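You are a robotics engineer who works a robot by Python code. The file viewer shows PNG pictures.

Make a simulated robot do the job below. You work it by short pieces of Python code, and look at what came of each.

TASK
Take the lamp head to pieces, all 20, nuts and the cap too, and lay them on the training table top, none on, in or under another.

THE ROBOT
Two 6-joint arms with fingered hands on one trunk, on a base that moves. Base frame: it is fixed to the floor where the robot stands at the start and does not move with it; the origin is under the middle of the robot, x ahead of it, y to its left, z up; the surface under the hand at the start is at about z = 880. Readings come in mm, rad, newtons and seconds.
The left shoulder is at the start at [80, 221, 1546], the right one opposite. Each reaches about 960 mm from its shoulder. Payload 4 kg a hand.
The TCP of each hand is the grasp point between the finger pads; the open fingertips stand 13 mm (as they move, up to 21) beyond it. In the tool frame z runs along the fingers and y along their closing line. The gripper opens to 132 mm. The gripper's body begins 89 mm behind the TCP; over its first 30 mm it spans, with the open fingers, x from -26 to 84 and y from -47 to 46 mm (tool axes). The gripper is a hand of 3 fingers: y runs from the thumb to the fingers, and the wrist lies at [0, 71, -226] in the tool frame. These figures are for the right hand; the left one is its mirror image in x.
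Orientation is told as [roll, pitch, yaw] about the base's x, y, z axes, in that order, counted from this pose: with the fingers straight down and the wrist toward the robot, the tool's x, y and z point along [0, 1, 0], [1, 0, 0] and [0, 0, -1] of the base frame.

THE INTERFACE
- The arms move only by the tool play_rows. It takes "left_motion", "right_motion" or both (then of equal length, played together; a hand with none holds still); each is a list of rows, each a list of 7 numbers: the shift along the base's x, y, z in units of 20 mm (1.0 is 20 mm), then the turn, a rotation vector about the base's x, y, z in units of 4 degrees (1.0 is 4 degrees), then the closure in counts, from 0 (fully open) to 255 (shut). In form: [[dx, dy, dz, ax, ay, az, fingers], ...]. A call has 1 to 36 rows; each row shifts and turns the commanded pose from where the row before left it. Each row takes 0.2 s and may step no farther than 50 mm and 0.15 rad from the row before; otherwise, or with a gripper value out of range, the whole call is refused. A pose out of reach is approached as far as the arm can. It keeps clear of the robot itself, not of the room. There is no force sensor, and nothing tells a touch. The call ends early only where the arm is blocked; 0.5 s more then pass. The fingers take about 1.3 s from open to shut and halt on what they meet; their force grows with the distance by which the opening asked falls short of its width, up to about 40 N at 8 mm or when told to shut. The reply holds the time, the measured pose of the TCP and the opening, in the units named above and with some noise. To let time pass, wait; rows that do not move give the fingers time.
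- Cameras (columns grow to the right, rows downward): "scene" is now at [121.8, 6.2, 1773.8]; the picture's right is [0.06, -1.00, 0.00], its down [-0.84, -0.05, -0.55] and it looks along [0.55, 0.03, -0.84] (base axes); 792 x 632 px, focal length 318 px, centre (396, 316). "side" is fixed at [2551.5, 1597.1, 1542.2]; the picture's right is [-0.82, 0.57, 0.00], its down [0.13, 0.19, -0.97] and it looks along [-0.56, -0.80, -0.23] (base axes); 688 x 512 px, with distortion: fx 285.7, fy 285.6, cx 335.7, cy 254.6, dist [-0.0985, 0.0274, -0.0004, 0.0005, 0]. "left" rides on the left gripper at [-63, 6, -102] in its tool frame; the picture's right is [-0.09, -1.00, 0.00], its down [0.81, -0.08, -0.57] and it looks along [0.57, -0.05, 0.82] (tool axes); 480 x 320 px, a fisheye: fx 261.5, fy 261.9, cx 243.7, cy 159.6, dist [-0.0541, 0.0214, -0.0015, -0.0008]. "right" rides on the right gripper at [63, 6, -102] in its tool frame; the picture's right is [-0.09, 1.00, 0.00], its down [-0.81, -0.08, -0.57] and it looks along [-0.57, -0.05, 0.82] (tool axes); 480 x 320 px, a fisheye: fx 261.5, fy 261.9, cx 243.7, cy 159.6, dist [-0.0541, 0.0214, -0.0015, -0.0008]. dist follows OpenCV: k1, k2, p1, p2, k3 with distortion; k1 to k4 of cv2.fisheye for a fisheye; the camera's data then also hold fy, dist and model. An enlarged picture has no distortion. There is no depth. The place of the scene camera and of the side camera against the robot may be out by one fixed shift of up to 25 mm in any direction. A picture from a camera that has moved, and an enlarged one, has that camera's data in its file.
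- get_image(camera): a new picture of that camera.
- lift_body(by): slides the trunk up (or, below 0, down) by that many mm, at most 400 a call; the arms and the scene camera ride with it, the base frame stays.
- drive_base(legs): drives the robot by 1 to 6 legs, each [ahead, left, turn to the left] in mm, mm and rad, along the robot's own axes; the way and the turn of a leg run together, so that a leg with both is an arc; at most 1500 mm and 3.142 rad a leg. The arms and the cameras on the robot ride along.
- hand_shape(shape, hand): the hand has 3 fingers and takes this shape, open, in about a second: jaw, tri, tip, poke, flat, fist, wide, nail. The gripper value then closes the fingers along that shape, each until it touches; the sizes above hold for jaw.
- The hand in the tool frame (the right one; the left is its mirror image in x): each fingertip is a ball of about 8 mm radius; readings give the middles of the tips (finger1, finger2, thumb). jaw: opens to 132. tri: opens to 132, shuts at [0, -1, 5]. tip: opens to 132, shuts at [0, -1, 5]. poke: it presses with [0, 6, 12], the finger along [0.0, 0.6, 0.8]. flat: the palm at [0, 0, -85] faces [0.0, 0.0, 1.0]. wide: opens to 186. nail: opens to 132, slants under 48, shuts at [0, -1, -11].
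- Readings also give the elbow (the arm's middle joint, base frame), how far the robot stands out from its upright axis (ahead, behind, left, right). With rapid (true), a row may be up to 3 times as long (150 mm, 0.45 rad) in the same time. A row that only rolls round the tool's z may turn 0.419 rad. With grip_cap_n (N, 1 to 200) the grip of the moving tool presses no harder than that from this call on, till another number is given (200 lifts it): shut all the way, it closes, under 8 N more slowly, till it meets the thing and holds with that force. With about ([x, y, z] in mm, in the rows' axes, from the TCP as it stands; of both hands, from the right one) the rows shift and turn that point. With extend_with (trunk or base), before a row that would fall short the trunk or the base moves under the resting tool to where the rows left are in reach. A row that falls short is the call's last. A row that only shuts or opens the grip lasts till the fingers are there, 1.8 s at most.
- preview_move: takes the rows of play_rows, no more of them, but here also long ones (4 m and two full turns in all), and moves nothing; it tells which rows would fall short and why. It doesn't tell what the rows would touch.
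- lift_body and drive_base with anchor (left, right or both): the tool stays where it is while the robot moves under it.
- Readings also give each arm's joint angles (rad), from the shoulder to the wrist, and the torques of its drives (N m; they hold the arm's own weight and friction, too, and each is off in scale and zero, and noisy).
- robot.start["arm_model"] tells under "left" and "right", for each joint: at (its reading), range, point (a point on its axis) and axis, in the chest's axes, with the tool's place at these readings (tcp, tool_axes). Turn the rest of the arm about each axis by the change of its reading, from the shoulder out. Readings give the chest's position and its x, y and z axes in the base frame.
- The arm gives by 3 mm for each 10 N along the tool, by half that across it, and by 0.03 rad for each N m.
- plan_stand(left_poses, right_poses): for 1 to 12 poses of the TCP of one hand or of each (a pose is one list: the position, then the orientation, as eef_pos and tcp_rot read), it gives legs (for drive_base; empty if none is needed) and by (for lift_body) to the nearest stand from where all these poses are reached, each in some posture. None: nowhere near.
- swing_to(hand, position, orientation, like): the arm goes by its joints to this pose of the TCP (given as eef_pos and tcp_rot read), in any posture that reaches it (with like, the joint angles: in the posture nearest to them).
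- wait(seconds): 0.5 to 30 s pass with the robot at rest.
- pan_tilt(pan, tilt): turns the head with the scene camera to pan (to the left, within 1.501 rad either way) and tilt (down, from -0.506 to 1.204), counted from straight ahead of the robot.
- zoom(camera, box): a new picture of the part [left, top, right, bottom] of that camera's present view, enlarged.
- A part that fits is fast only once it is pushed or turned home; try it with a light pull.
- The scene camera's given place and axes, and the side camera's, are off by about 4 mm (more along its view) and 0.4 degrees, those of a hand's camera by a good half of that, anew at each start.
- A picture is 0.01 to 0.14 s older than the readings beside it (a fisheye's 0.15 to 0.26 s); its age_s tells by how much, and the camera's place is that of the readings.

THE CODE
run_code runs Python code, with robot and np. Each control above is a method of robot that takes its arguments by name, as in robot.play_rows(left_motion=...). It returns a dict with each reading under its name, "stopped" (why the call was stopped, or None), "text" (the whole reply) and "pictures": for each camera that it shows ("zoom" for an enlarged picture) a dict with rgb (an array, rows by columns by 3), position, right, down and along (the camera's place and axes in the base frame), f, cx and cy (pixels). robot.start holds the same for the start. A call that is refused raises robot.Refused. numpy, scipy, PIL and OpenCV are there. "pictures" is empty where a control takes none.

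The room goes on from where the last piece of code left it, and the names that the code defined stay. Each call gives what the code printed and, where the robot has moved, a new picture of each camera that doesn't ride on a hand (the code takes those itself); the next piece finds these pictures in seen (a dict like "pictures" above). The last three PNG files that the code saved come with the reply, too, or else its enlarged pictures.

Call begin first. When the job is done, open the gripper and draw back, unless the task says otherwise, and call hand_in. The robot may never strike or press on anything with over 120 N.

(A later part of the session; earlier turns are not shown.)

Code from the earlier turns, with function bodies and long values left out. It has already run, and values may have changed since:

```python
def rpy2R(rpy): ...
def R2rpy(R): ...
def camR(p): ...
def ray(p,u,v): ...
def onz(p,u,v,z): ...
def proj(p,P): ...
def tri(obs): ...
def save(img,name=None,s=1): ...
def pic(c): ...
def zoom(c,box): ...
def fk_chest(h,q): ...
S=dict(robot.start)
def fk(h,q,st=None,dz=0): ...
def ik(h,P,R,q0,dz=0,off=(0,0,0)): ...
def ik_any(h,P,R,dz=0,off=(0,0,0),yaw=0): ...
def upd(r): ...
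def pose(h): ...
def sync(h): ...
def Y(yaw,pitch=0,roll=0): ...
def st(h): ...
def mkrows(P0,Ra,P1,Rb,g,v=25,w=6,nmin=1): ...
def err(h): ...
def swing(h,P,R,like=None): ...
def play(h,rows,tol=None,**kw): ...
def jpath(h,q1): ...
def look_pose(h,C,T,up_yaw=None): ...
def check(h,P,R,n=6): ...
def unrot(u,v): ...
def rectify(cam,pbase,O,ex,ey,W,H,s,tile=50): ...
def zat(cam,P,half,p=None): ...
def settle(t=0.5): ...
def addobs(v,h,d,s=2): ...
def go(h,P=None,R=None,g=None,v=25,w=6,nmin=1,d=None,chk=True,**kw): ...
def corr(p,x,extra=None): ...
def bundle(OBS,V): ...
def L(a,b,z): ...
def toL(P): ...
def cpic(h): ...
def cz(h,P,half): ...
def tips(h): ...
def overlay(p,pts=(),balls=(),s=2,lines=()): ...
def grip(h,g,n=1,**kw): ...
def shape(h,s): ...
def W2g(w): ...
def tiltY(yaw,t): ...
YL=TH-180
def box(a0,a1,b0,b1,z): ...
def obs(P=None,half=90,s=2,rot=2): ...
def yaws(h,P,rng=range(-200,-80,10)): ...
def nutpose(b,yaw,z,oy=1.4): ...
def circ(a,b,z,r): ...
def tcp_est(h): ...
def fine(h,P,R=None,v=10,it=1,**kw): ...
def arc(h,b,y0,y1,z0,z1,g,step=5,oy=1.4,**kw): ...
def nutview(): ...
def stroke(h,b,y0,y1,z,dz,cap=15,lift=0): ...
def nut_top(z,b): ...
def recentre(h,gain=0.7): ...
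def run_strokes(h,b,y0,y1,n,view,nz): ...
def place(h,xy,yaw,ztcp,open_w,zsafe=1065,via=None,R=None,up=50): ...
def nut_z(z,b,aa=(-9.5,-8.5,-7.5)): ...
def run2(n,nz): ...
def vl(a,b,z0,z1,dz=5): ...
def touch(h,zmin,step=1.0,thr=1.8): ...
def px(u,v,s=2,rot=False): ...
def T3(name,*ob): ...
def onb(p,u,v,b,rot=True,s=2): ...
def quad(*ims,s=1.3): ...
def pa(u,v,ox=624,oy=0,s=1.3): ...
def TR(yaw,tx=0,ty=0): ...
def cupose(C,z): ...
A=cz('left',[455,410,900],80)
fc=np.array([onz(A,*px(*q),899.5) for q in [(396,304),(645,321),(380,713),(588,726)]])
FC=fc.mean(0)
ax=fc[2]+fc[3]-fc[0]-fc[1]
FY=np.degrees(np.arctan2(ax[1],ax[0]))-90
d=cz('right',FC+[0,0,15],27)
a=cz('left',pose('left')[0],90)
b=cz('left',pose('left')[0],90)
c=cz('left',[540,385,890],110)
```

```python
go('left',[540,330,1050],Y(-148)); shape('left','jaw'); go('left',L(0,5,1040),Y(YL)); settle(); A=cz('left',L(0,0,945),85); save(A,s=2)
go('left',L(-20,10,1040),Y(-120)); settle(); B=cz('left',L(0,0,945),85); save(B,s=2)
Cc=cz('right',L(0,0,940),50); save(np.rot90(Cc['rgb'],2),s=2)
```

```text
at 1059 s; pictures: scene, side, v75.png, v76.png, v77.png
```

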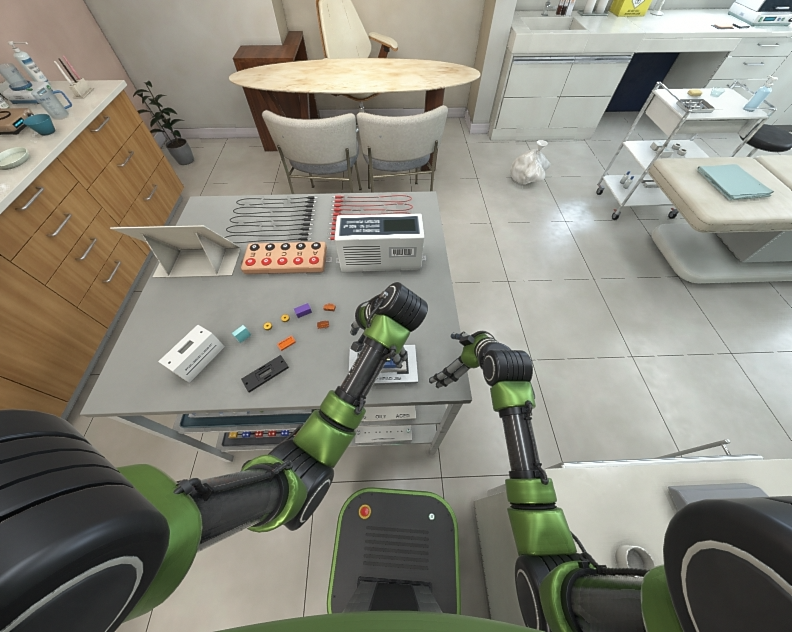

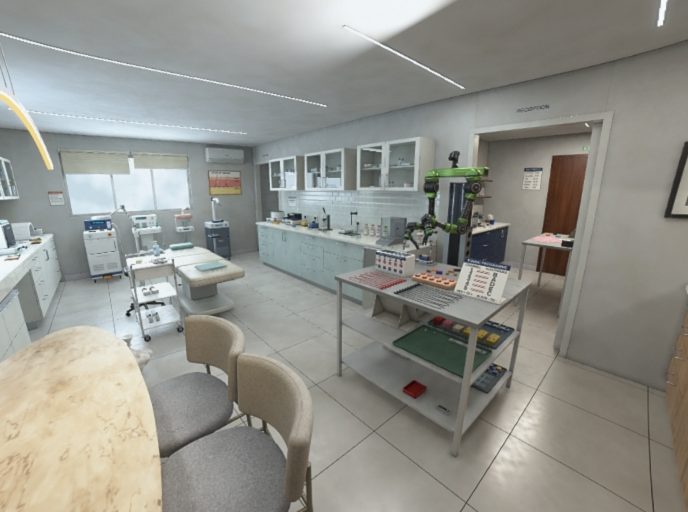

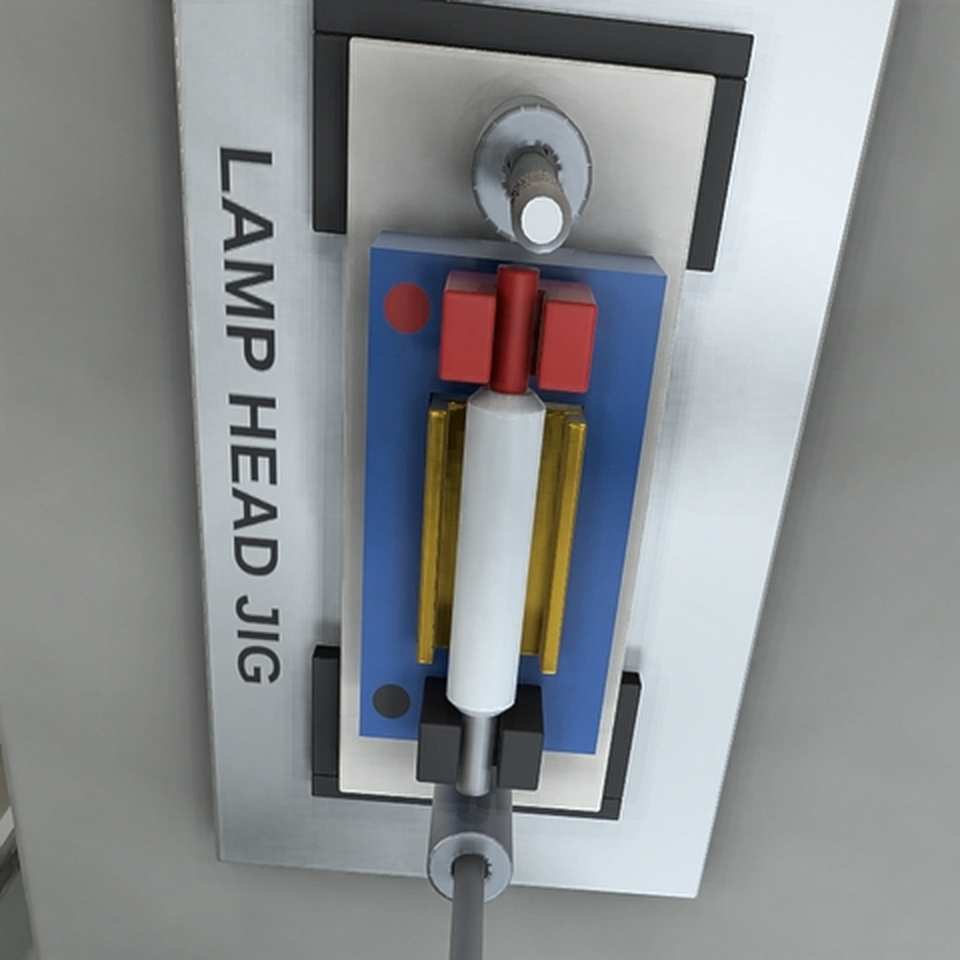

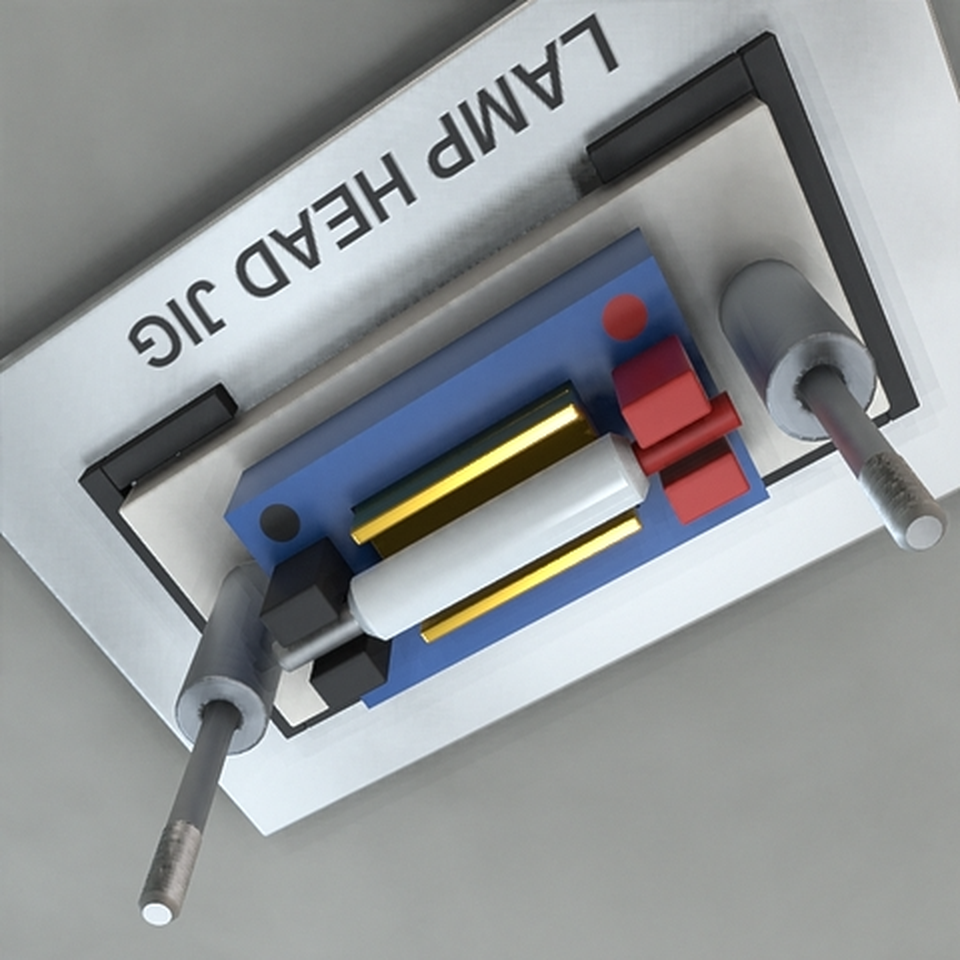

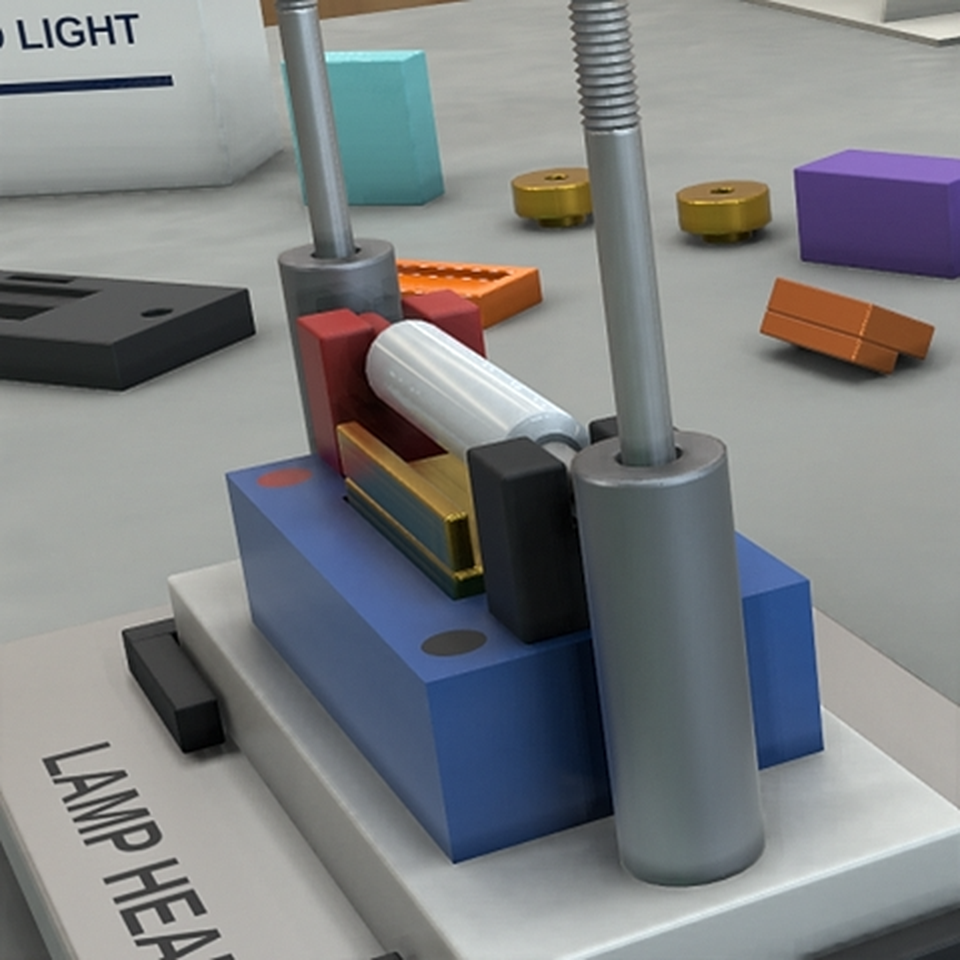

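```python
T3('blk NL',(A,371,248,0),(B,654,255,0),(Cc,225,473,1));T3('blk NR',(A,359,736,0),(B,224,515,0),(Cc,425,682,1));T3('blk FR',(A,596,754,0),(B,368,709,0),(Cc,809,580,1));T3('blk FL',(A,666,276,0),(B,769,497,0))
T3('base NL',(A,349,37,0),(B,768,104,0),(Cc,167,577,1));T3('base NR',(A,339,791,0),(B,120,510,0))
T3('red NL',(A,443,290,0),(B,690,372,0),(Cc,298,317,1));T3('red FR',(A,588,393,0),(B,683,524,0));T3('red FL',(A,597,304,0),(B,750,490,0))
T3('bk NR',(A,416,782,0),(B,261,613,0),(Cc,505,475,1));T3('bk NL',(A,420,722,0),(B,319,584,0),(Cc,467,448,1));T3('bk FR',(A,539,790,0),(B,330,708,0))
T3('ref NL',(A,428,408,0),(B,574,402,0),(Cc,338,426,1));T3('ref NR',(A,418,663,0),(B,350,532,0),(Cc,446,516,1));T3('ref FR',(A,555,674,0),(B,428,644,0))
T3('spL',(A,532,172,0),(B,821,388,0),(Cc,336,254,1));T3('spR',(A,470,867,0),(B,220,715,0),(Cc,649,461,1))
T3('stL',(A,542,219,0),(B,924,531,0));
print(onb(Cc,453,862,-42), 'lamp top', onb(Cc,412,320,25),onb(Cc,366,365,25))
for q in [(466,410),(546,416),(447,695),(516,700),(497,268),(539,270),(458,795),(490,796)]: print(toL(onz(A,*px(*q),949)))
```

```text
blk NL [-22.92  43.06 934.89] [0.39, 0.34, 0.14]
blk NR [-22.55 -41.17 934.47] [0.44, 0.67, 0.26]
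blk FR [ 23.82 -41.24 934.24] [0.5, 0.75, 0.32]
blk FL [ 23.94  42.97 931.84] [0.08, 0.08]
base NL [-28.95  69.37 912.55] [0.18, 0.12, 0.13]
base NR [-28.35 -67.71 910.25] [0.4, 0.4]
red NL [-10.48  40.66 955.01] [0.42, 0.5, 0.34]
red FR [ 12.16  28.7  951.2 ] [0.19, 0.19]
red FL [ 11.88  40.73 952.01] [0.17, 0.17]
bk NR [-10.24 -38.86 954.49] [0.41, 0.97, 0.63]
bk NL [-10.11 -27.1  954.53] [0.17, 0.45, 0.29]
bk FR [ 12.59 -41.53 949.07] [0.35, 0.35]
ref NL [-12.03  22.48 944.56] [0.14, 0.39, 0.38]
ref NR [-11.7  -20.53 944.73] [0.46, 0.7, 0.3]
ref FR [ 13.47 -21.33 942.28] [0.17, 0.17]
spL [  0.19  56.31 958.81] [0.53, 0.61, 0.2]
spR [  0.6  -54.54 957.95] [0.41, 0.7, 0.38]
stL [   0.41   55.87 1009.66] [0.15, 0.15]
[-22.64 -42.   913.03] lamp top [  0.84  25.   955.99] [ -6.13  25.   951.24]
[ -6.01  23.88 949.  ]
[  6.4   24.14 949.  ]
[ -5.66 -24.28 949.  ]
[  6.61 -24.12 949.  ]
[ -3.04  43.83 949.  ]
[  3.07  44.13 949.  ]
[ -2.23 -44.42 949.  ]
[  3.75 -44.08 949.  ]
at 1059 s; pictures: none, as the robot has not moved
```

```python
C0=L(0.4,0.6,0)[:2]
go('left',L(0,0,1040),Y(YL)); shape('left','nail'); grip('left',W2g(24))
Rl=TR(YL,-5)
def tool_at(Pw,R,pt): return np.array(Pw)-R@np.array(pt,float)
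Pl=tool_at(L(0,0,957),Rl,[0,-0.5,-11.3]); print(Pl)
print(fine('left',Pl+[0,0,22],Rl,it=2))
go('left',Pl+[0,0,3],v=4); settle(); print(recentre('left',0.6)); go('left',Pl,v=1.5); settle(); print(err('left'))
a=cz('left',L(0,0,952),90); c=cz('right',L(0,0,952),35)
quad(overlay(a,balls=tips('left'),s=1),c)
```

```text
[506.94  72.78 945.79]
[ 0.14 -0.02  0.19]
[ 0.01  1.62 -0.32]
(array([ 1.76,  0.82, -0.89]), array([ 0.07, -0.18, -0.07]))
at 1073 s; pictures: scene, side, v78.png
```

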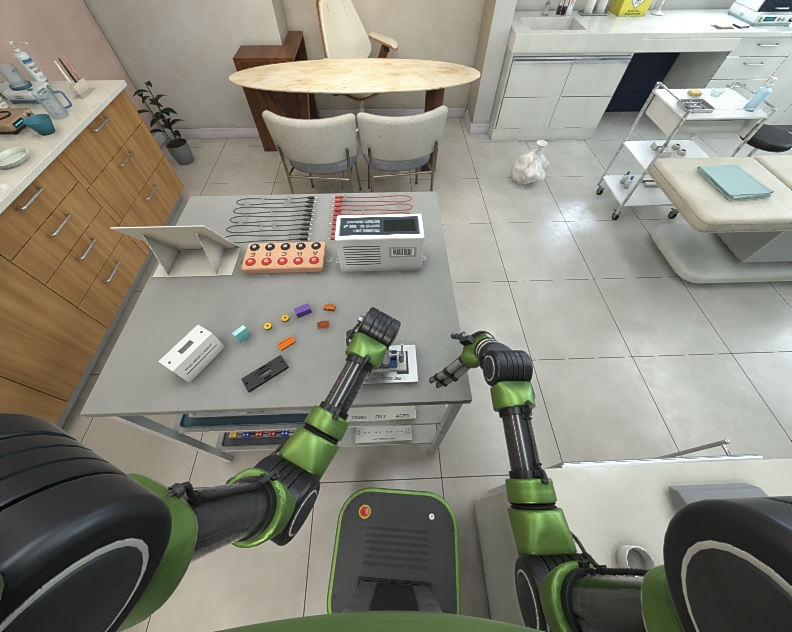

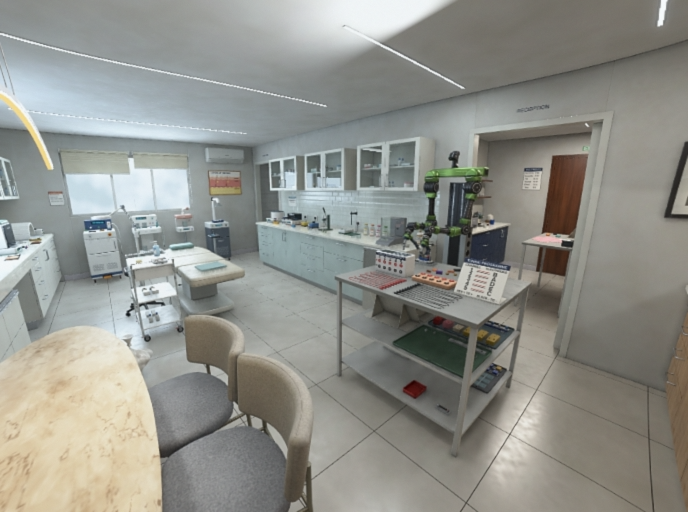

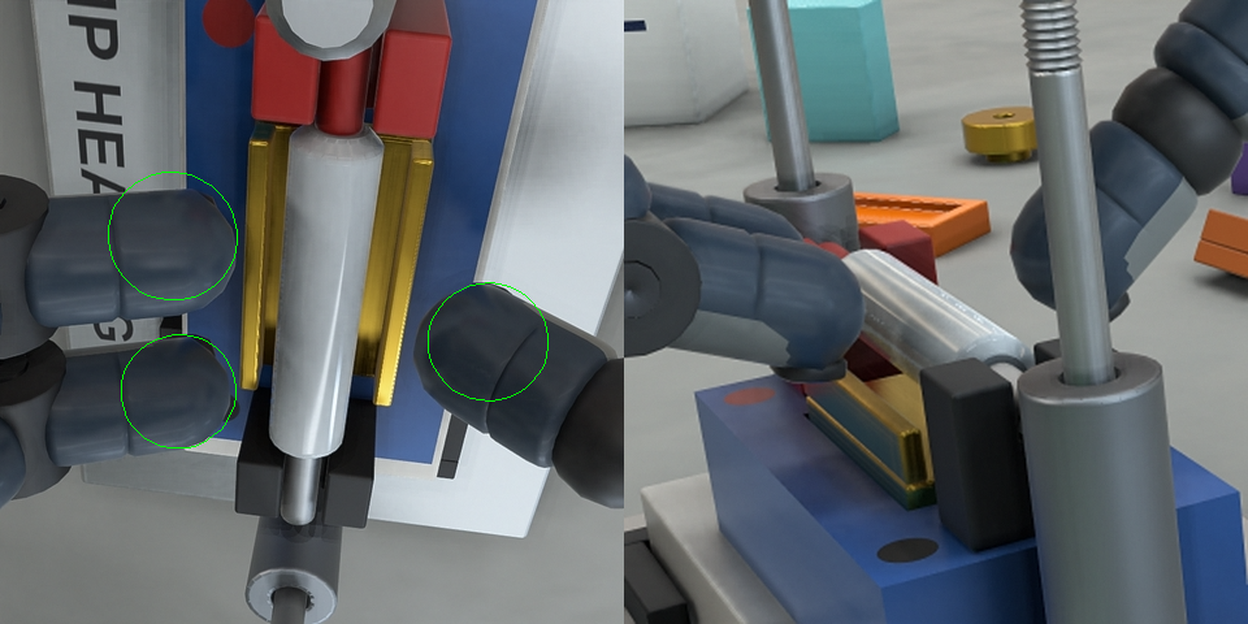

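```python
go('left',d=[0,0,-0.8]); grip('left',255,grip_cap_n=7); print(S['left_width'],S['left_fingertips'],err('left')); settle()
a=cz('left',L(0,0,952),90); c=cz('right',L(0,0,952),35); T0=np.array(S['left_joint torques'])
go('left',d=[0,0,4],v=1); settle(); print(S['left_width'],S['left_fingertips'],err('left'),np.array(S['left_joint torques'])-T0)
b=cz('left',L(0,0,952),90); d=cz('right',L(0,0,952),35); quad(a,b,c,d)
```

```text
4.7 [[-11.5, 11.5, -11.2], [11.8, 11.4, -11.3], [-0.3, -10.0, -11.6]] (array([ 0.26,  0.02, -2.09]), array([ 0.07, -0.18, -0.07]))
4.8 [[-11.5, 11.5, -11.2], [11.8, 11.4, -11.3], [-0.3, -10.0, -11.6]] (array([ 0.16, -0.78, -1.79]), array([ 0.14, -0.23, -0.02])) [ 0.26  0.4  -0.13 -0.31  0.01  0.07  0.01]
at 1077 s; pictures: scene, side, v79.png
```

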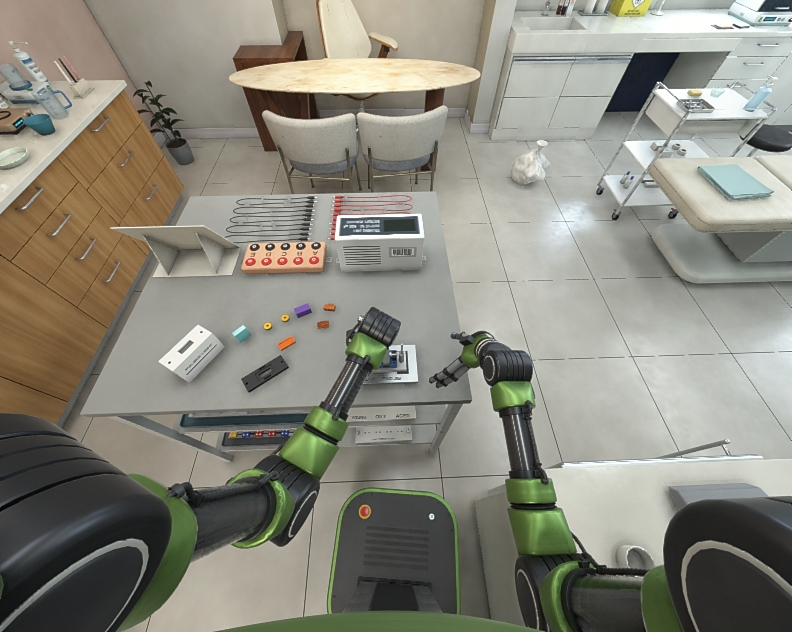

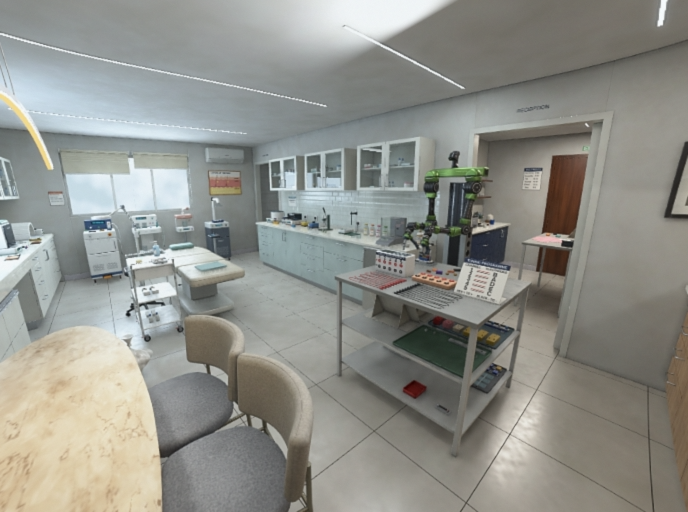

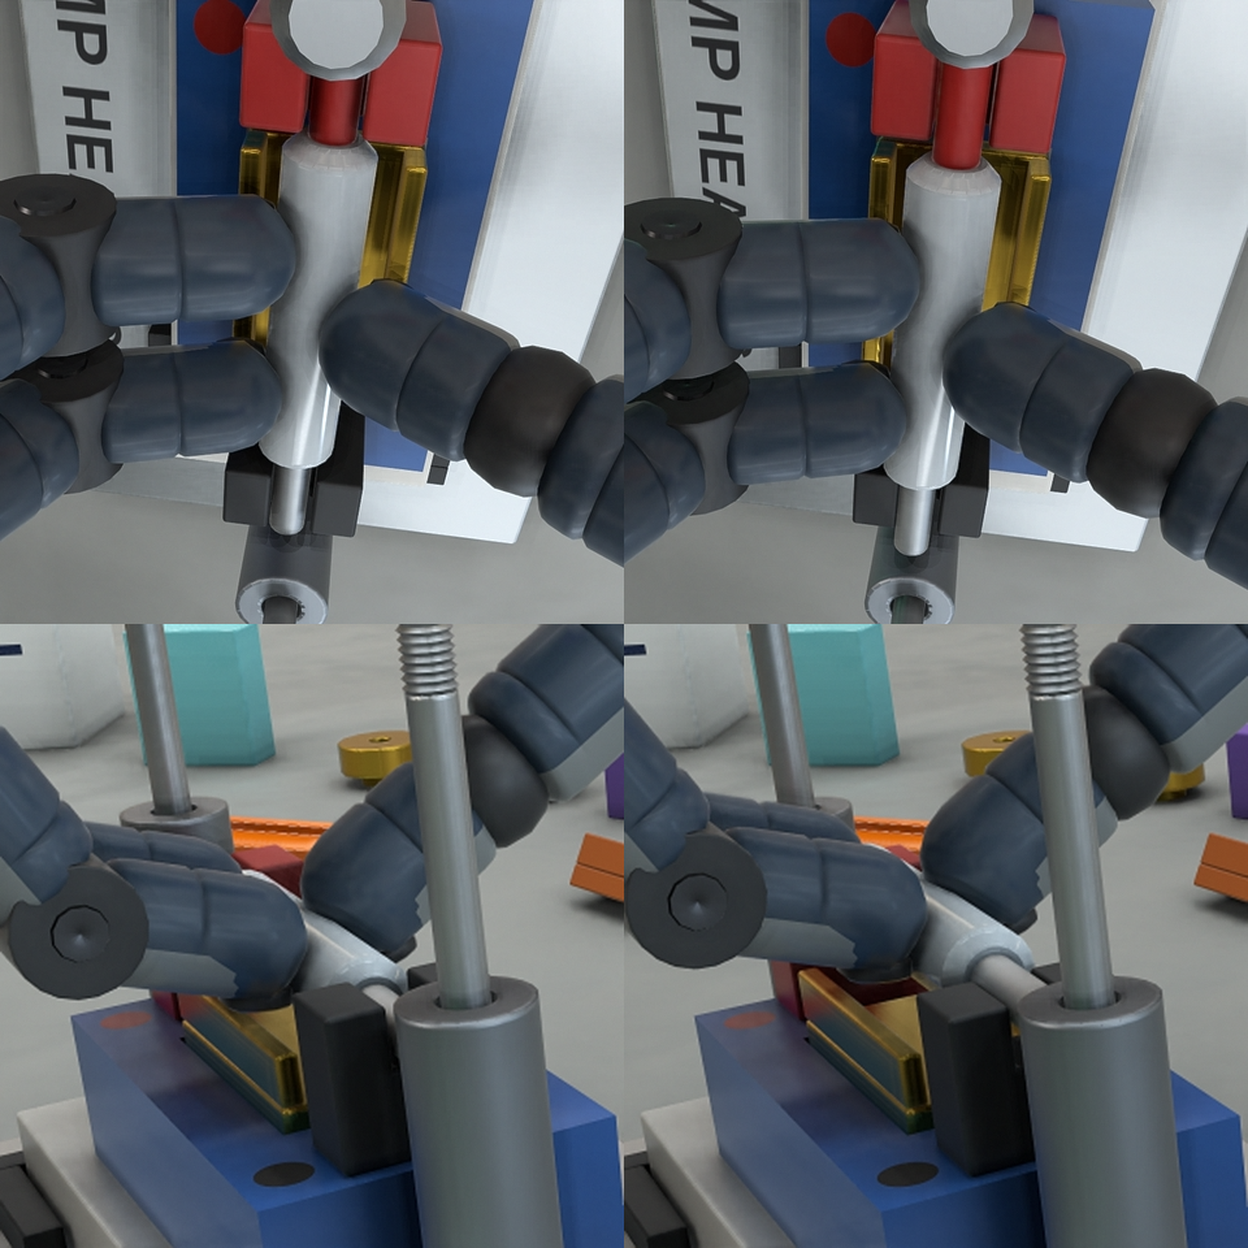

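```python
go('left',d=[0,0,16],v=2); print(S['left_width']); a=cz('right',L(0,0,970),45)
go('left',d=[0,0,65],v=6); print(S['left_width']); b=cz('right',pose('left')[0],45); c=cz('left',pose('left')[0],120)
quad(a,b,c)
assert S['left_width']>3
Rq=TR(-165,-5); print(check('left',[690,180,882],Rq))
go('left',[620,130,1030],TR(-170,-5),v=12); go('left',[690,180,930],Rq,v=12); fine('left',[690,180,889],v=6); touch('left',881); print(S['left_width'])
a=cz('left',pose('left')[0],120); b=cz('right',pose('left')[0],27); quad(a,b)
```

```text
3.7
3.5
(True, array([-0.1 ,  0.67,  0.  ,  0.53, -0.34, -0.64, -2.57]))
[(np.float64(888.0), np.float64(-0.5), np.float64(0.6), np.float64(0.0)), (np.float64(887.0), np.float64(-0.3), np.float64(-0.7), np.float64(0.5)), (np.float64(886.0), np.float64(-0.7), np.float64(0.1), np.float64(-0.1)), (np.float64(885.0), np.float64(0.5), np.float64(0.2), np.float64(0.1)), (np.float64(884.0), np.float64(0.8), np.float64(-0.5), np.float64(-0.1)), (np.float64(883.0), np.float64(1.4), np.float64(0.2), np.float64(-0.6)), (np.float64(882.0), np.float64(0.5), np.float64(0.3), np.float64(-0.5)), (np.float64(881.0), np.float64(1.2), np.float64(-1.0), np.float64(-0.8))]
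4.1
at 1095 s; pictures: scene, side, v80.png, v81.png
```

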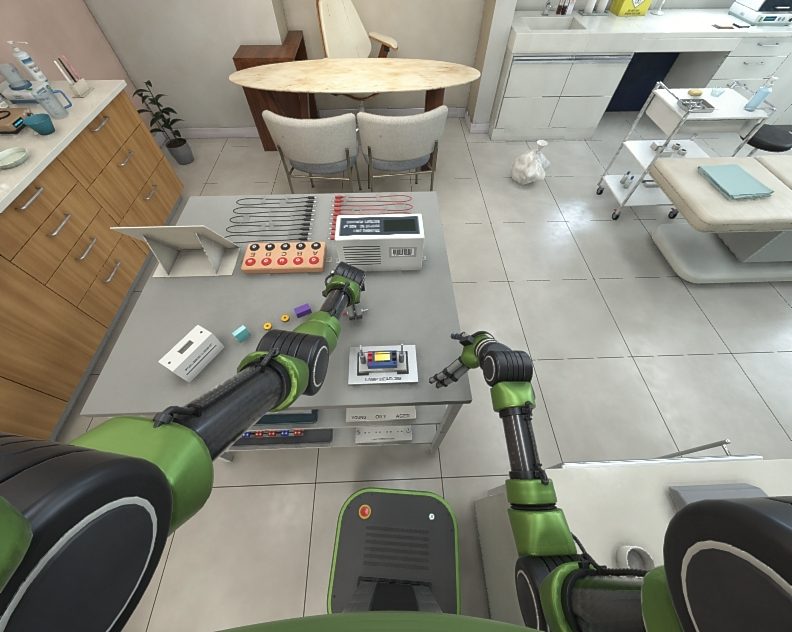

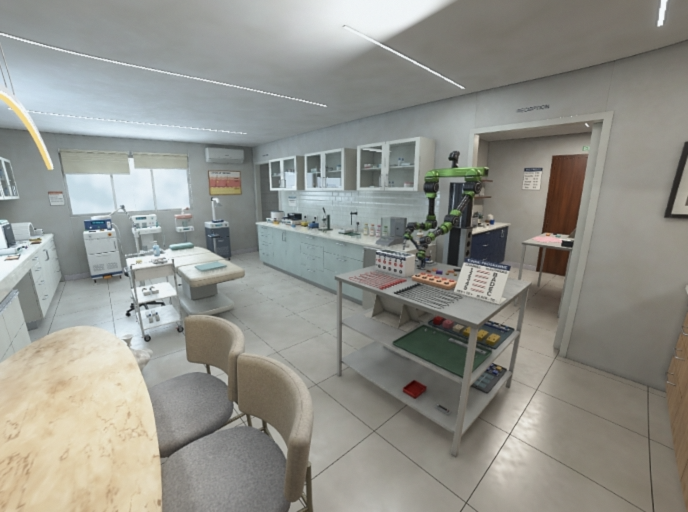

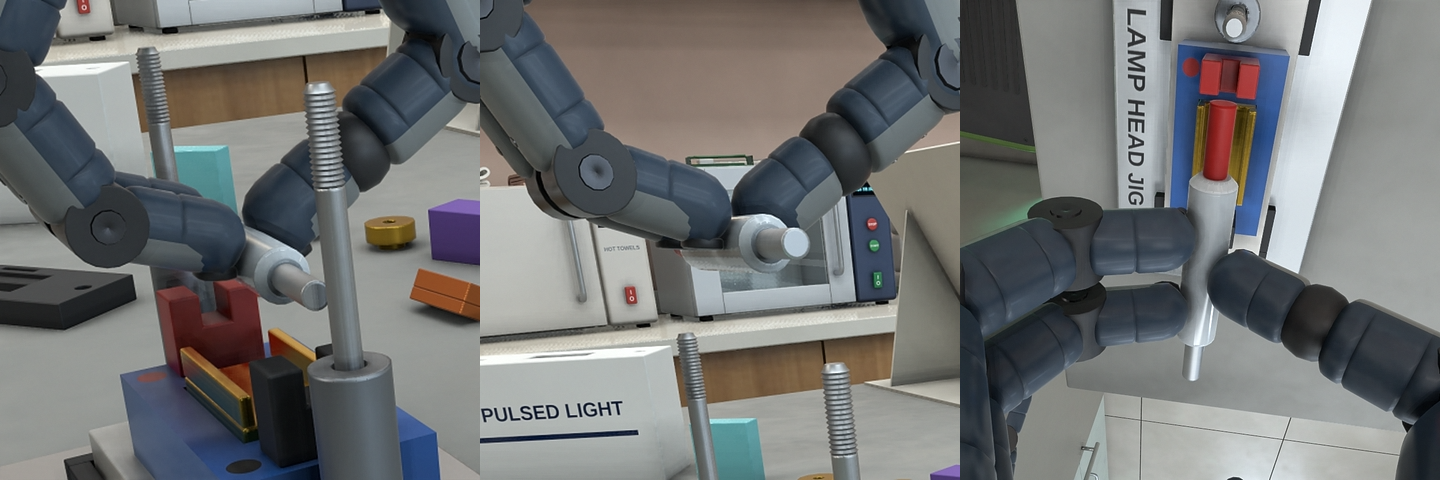

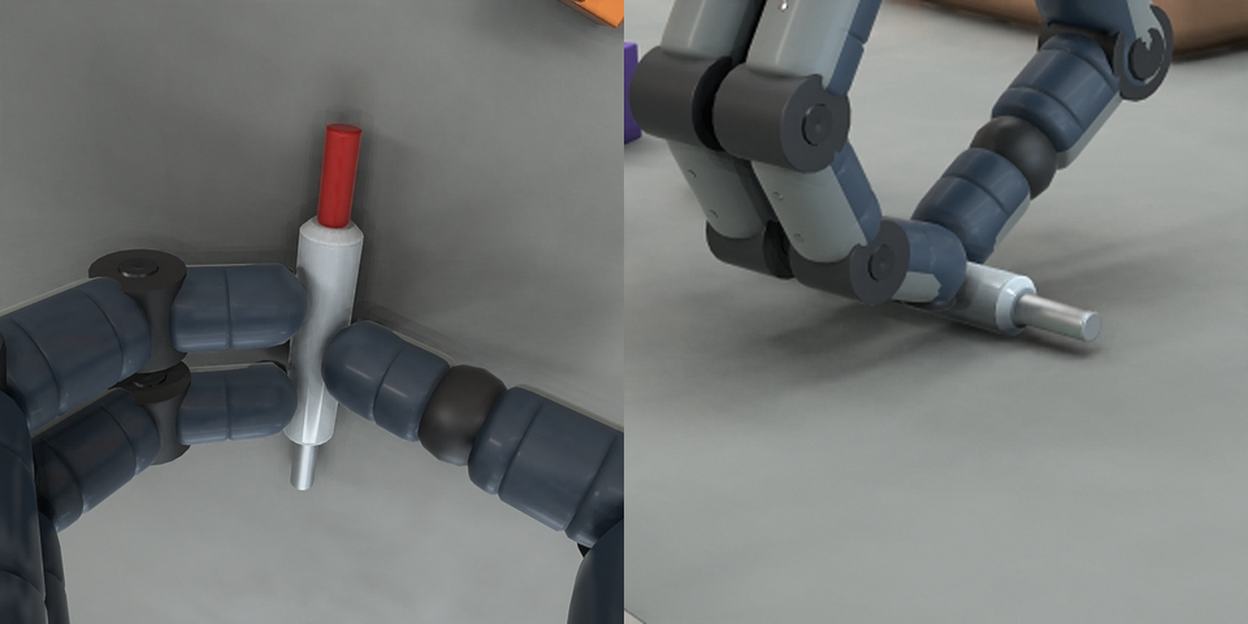

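```python
go('left',d=[0,0,0.7]); grip('left',W2g(10)); settle(1.5); grip('left',W2g(16)); settle(1.5); a=cz('left',[690,180,888],110)
grip('left',W2g(26)); settle(2); b=cz('left',[690,180,888],110); settle(3); c=cz('left',[690,180,888],110); quad(a,b,c)
```

```text
at 1105 s; pictures: scene, side, v82.png
```

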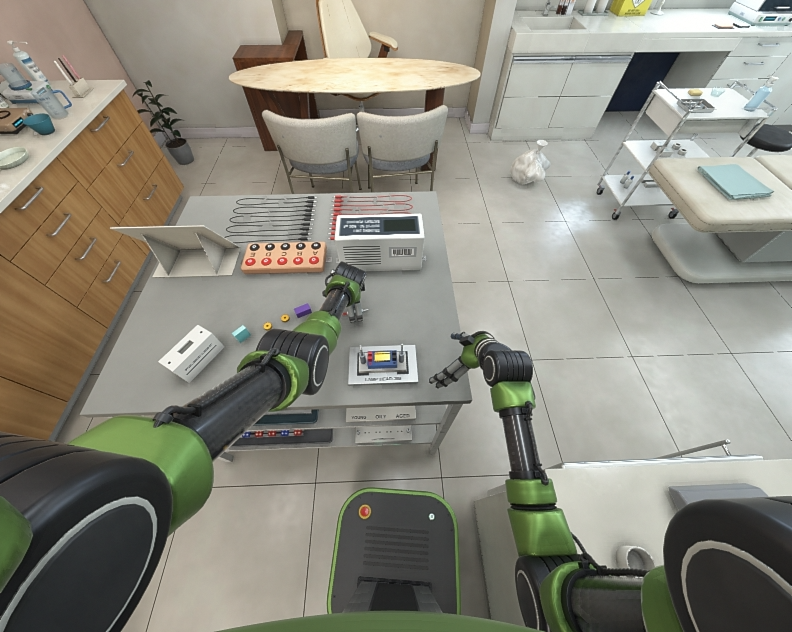

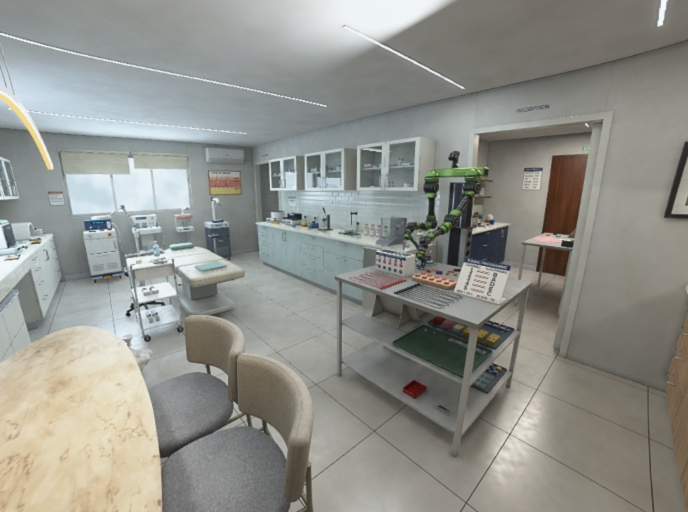

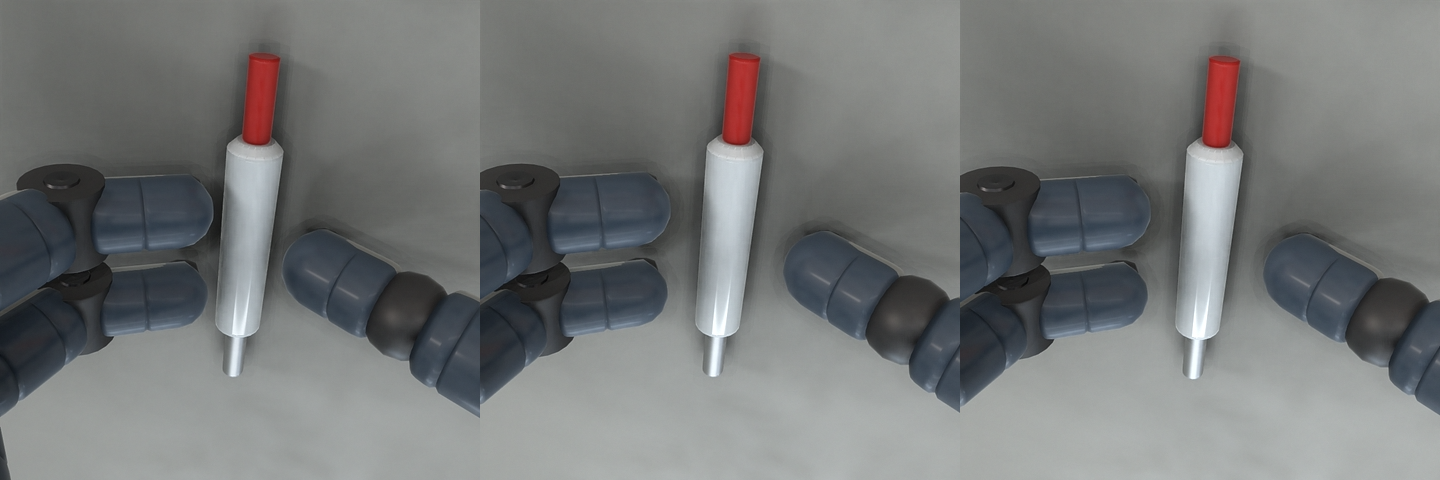

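```python
go('left',d=[0,0,50],v=8); go('left',[620,130,1035],TR(-170,-5)); grip('left',W2g(36)); Rl=TR(YL,-3); go('left',L(0,0,1030),Rl)
Pl=tool_at(L(0,0,946.3),Rl,[0,-0.5,-11.3]); print(Pl)
print(fine('left',Pl+[0,0,22],Rl,it=2))
go('left',Pl+[0,0,3],v=4); settle(); print(recentre('left',0.6)); go('left',Pl,v=1.5); settle(); print(err('left'))
a=cz('left',L(0,0,945),90); c=cz('right',L(0,0,945),35)
grip('left',255,grip_cap_n=8); print(S['left_width'],S['left_fingertips'],err('left'))
go('left',d=[0,0,5],v=1.2); settle(); print(S['left_width'],S['left_fingertips'],err('left'))
b=cz('left',L(0,0,945),90); d=cz('right',L(0,0,945),35); quad(a,b,c,d)
```

```text
[507.33  72.82 935.04]
[ 1.18  0.32 -1.24]
[ 0.63 -0.28  1.36]
(array([ 0.77, -0.22, -0.84]), array([ 0.2 ,  0.29, -0.02]))
19.7 [[-12.1, 17.3, -10.6], [12.4, 16.9, -11.4], [-0.4, -17.7, -13.2]] (array([0.87, 1.18, 1.86]), array([ 0.04,  0.16, -0.01]))
15.8 [[-11.8, 16.2, -10.8], [12.0, 15.1, -10.5], [0.9, -16.3, -13.8]] (array([ 0.37,  0.28, -0.64]), array([0.21, 0.17, 0.04]))
at 1122 s; pictures: scene, side, v83.png
```

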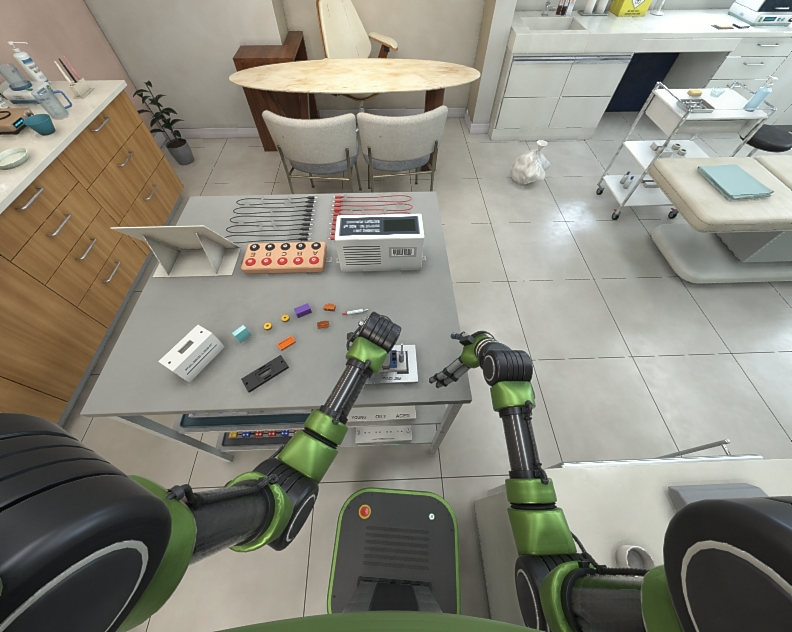

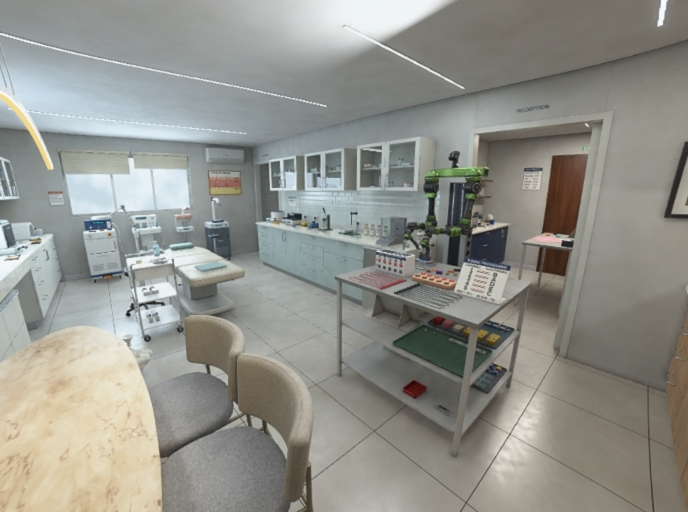

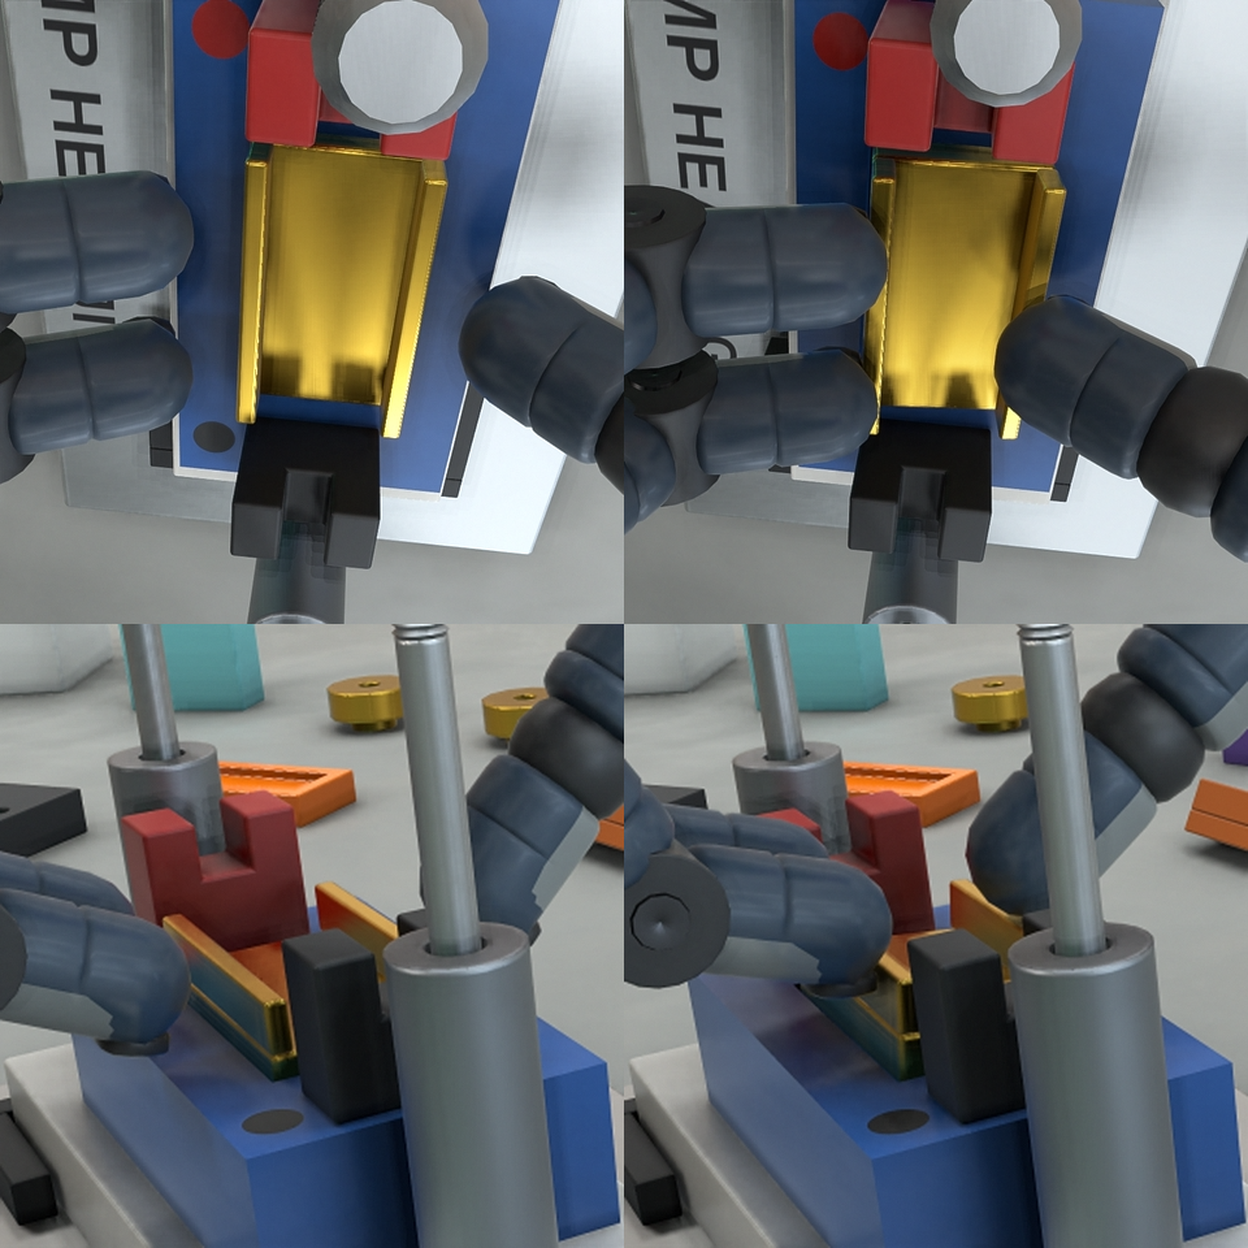

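```python
grip('left',W2g(34)); Rl=TR(YL,-9); Pl=tool_at(L(-0.3,0,945),Rl,[0,-0.5,-11.3]); print(Pl)
go('left',Pl+[0,0,4],Rl); settle(); print(recentre('left',0.6)); touch('left',Pl[2]-2.5); print(tips('left')[:,2])
a=cz('left',L(0,0,945),90); c=cz('right',L(0,0,945),35)
grip('left',255,grip_cap_n=6); print(S['left_width'],S['left_fingertips'],err('left'),tips('left')[:,2])
b=cz('left',L(0,0,945),90); d=cz('right',L(0,0,945),35); quad(a,b,c,d)
```

```text
[505.87  72.67 933.92]
[-0.33 -0.34 -0.58]
[(np.float64(936.9), np.float64(0.1), np.float64(0.4), np.float64(-0.3)), (np.float64(935.9), np.float64(1.0), np.float64(-0.2), np.float64(-0.1)), (np.float64(934.9), np.float64(0.3), np.float64(-1.3), np.float64(-0.8)), (np.float64(933.9), np.float64(0.9), np.float64(-2.1), np.float64(-1.0))]
[948.46 949.96 944.13]
21.0 [[-12.1, 18.6, -11.4], [12.0, 18.3, -10.6], [-0.3, -19.7, -12.8]] (array([0.13, 0.13, 0.88]), array([-0.17, -0.02,  0.02])) [948.93 948.17 944.36]
at 1130 s; pictures: scene, side, v84.png
```

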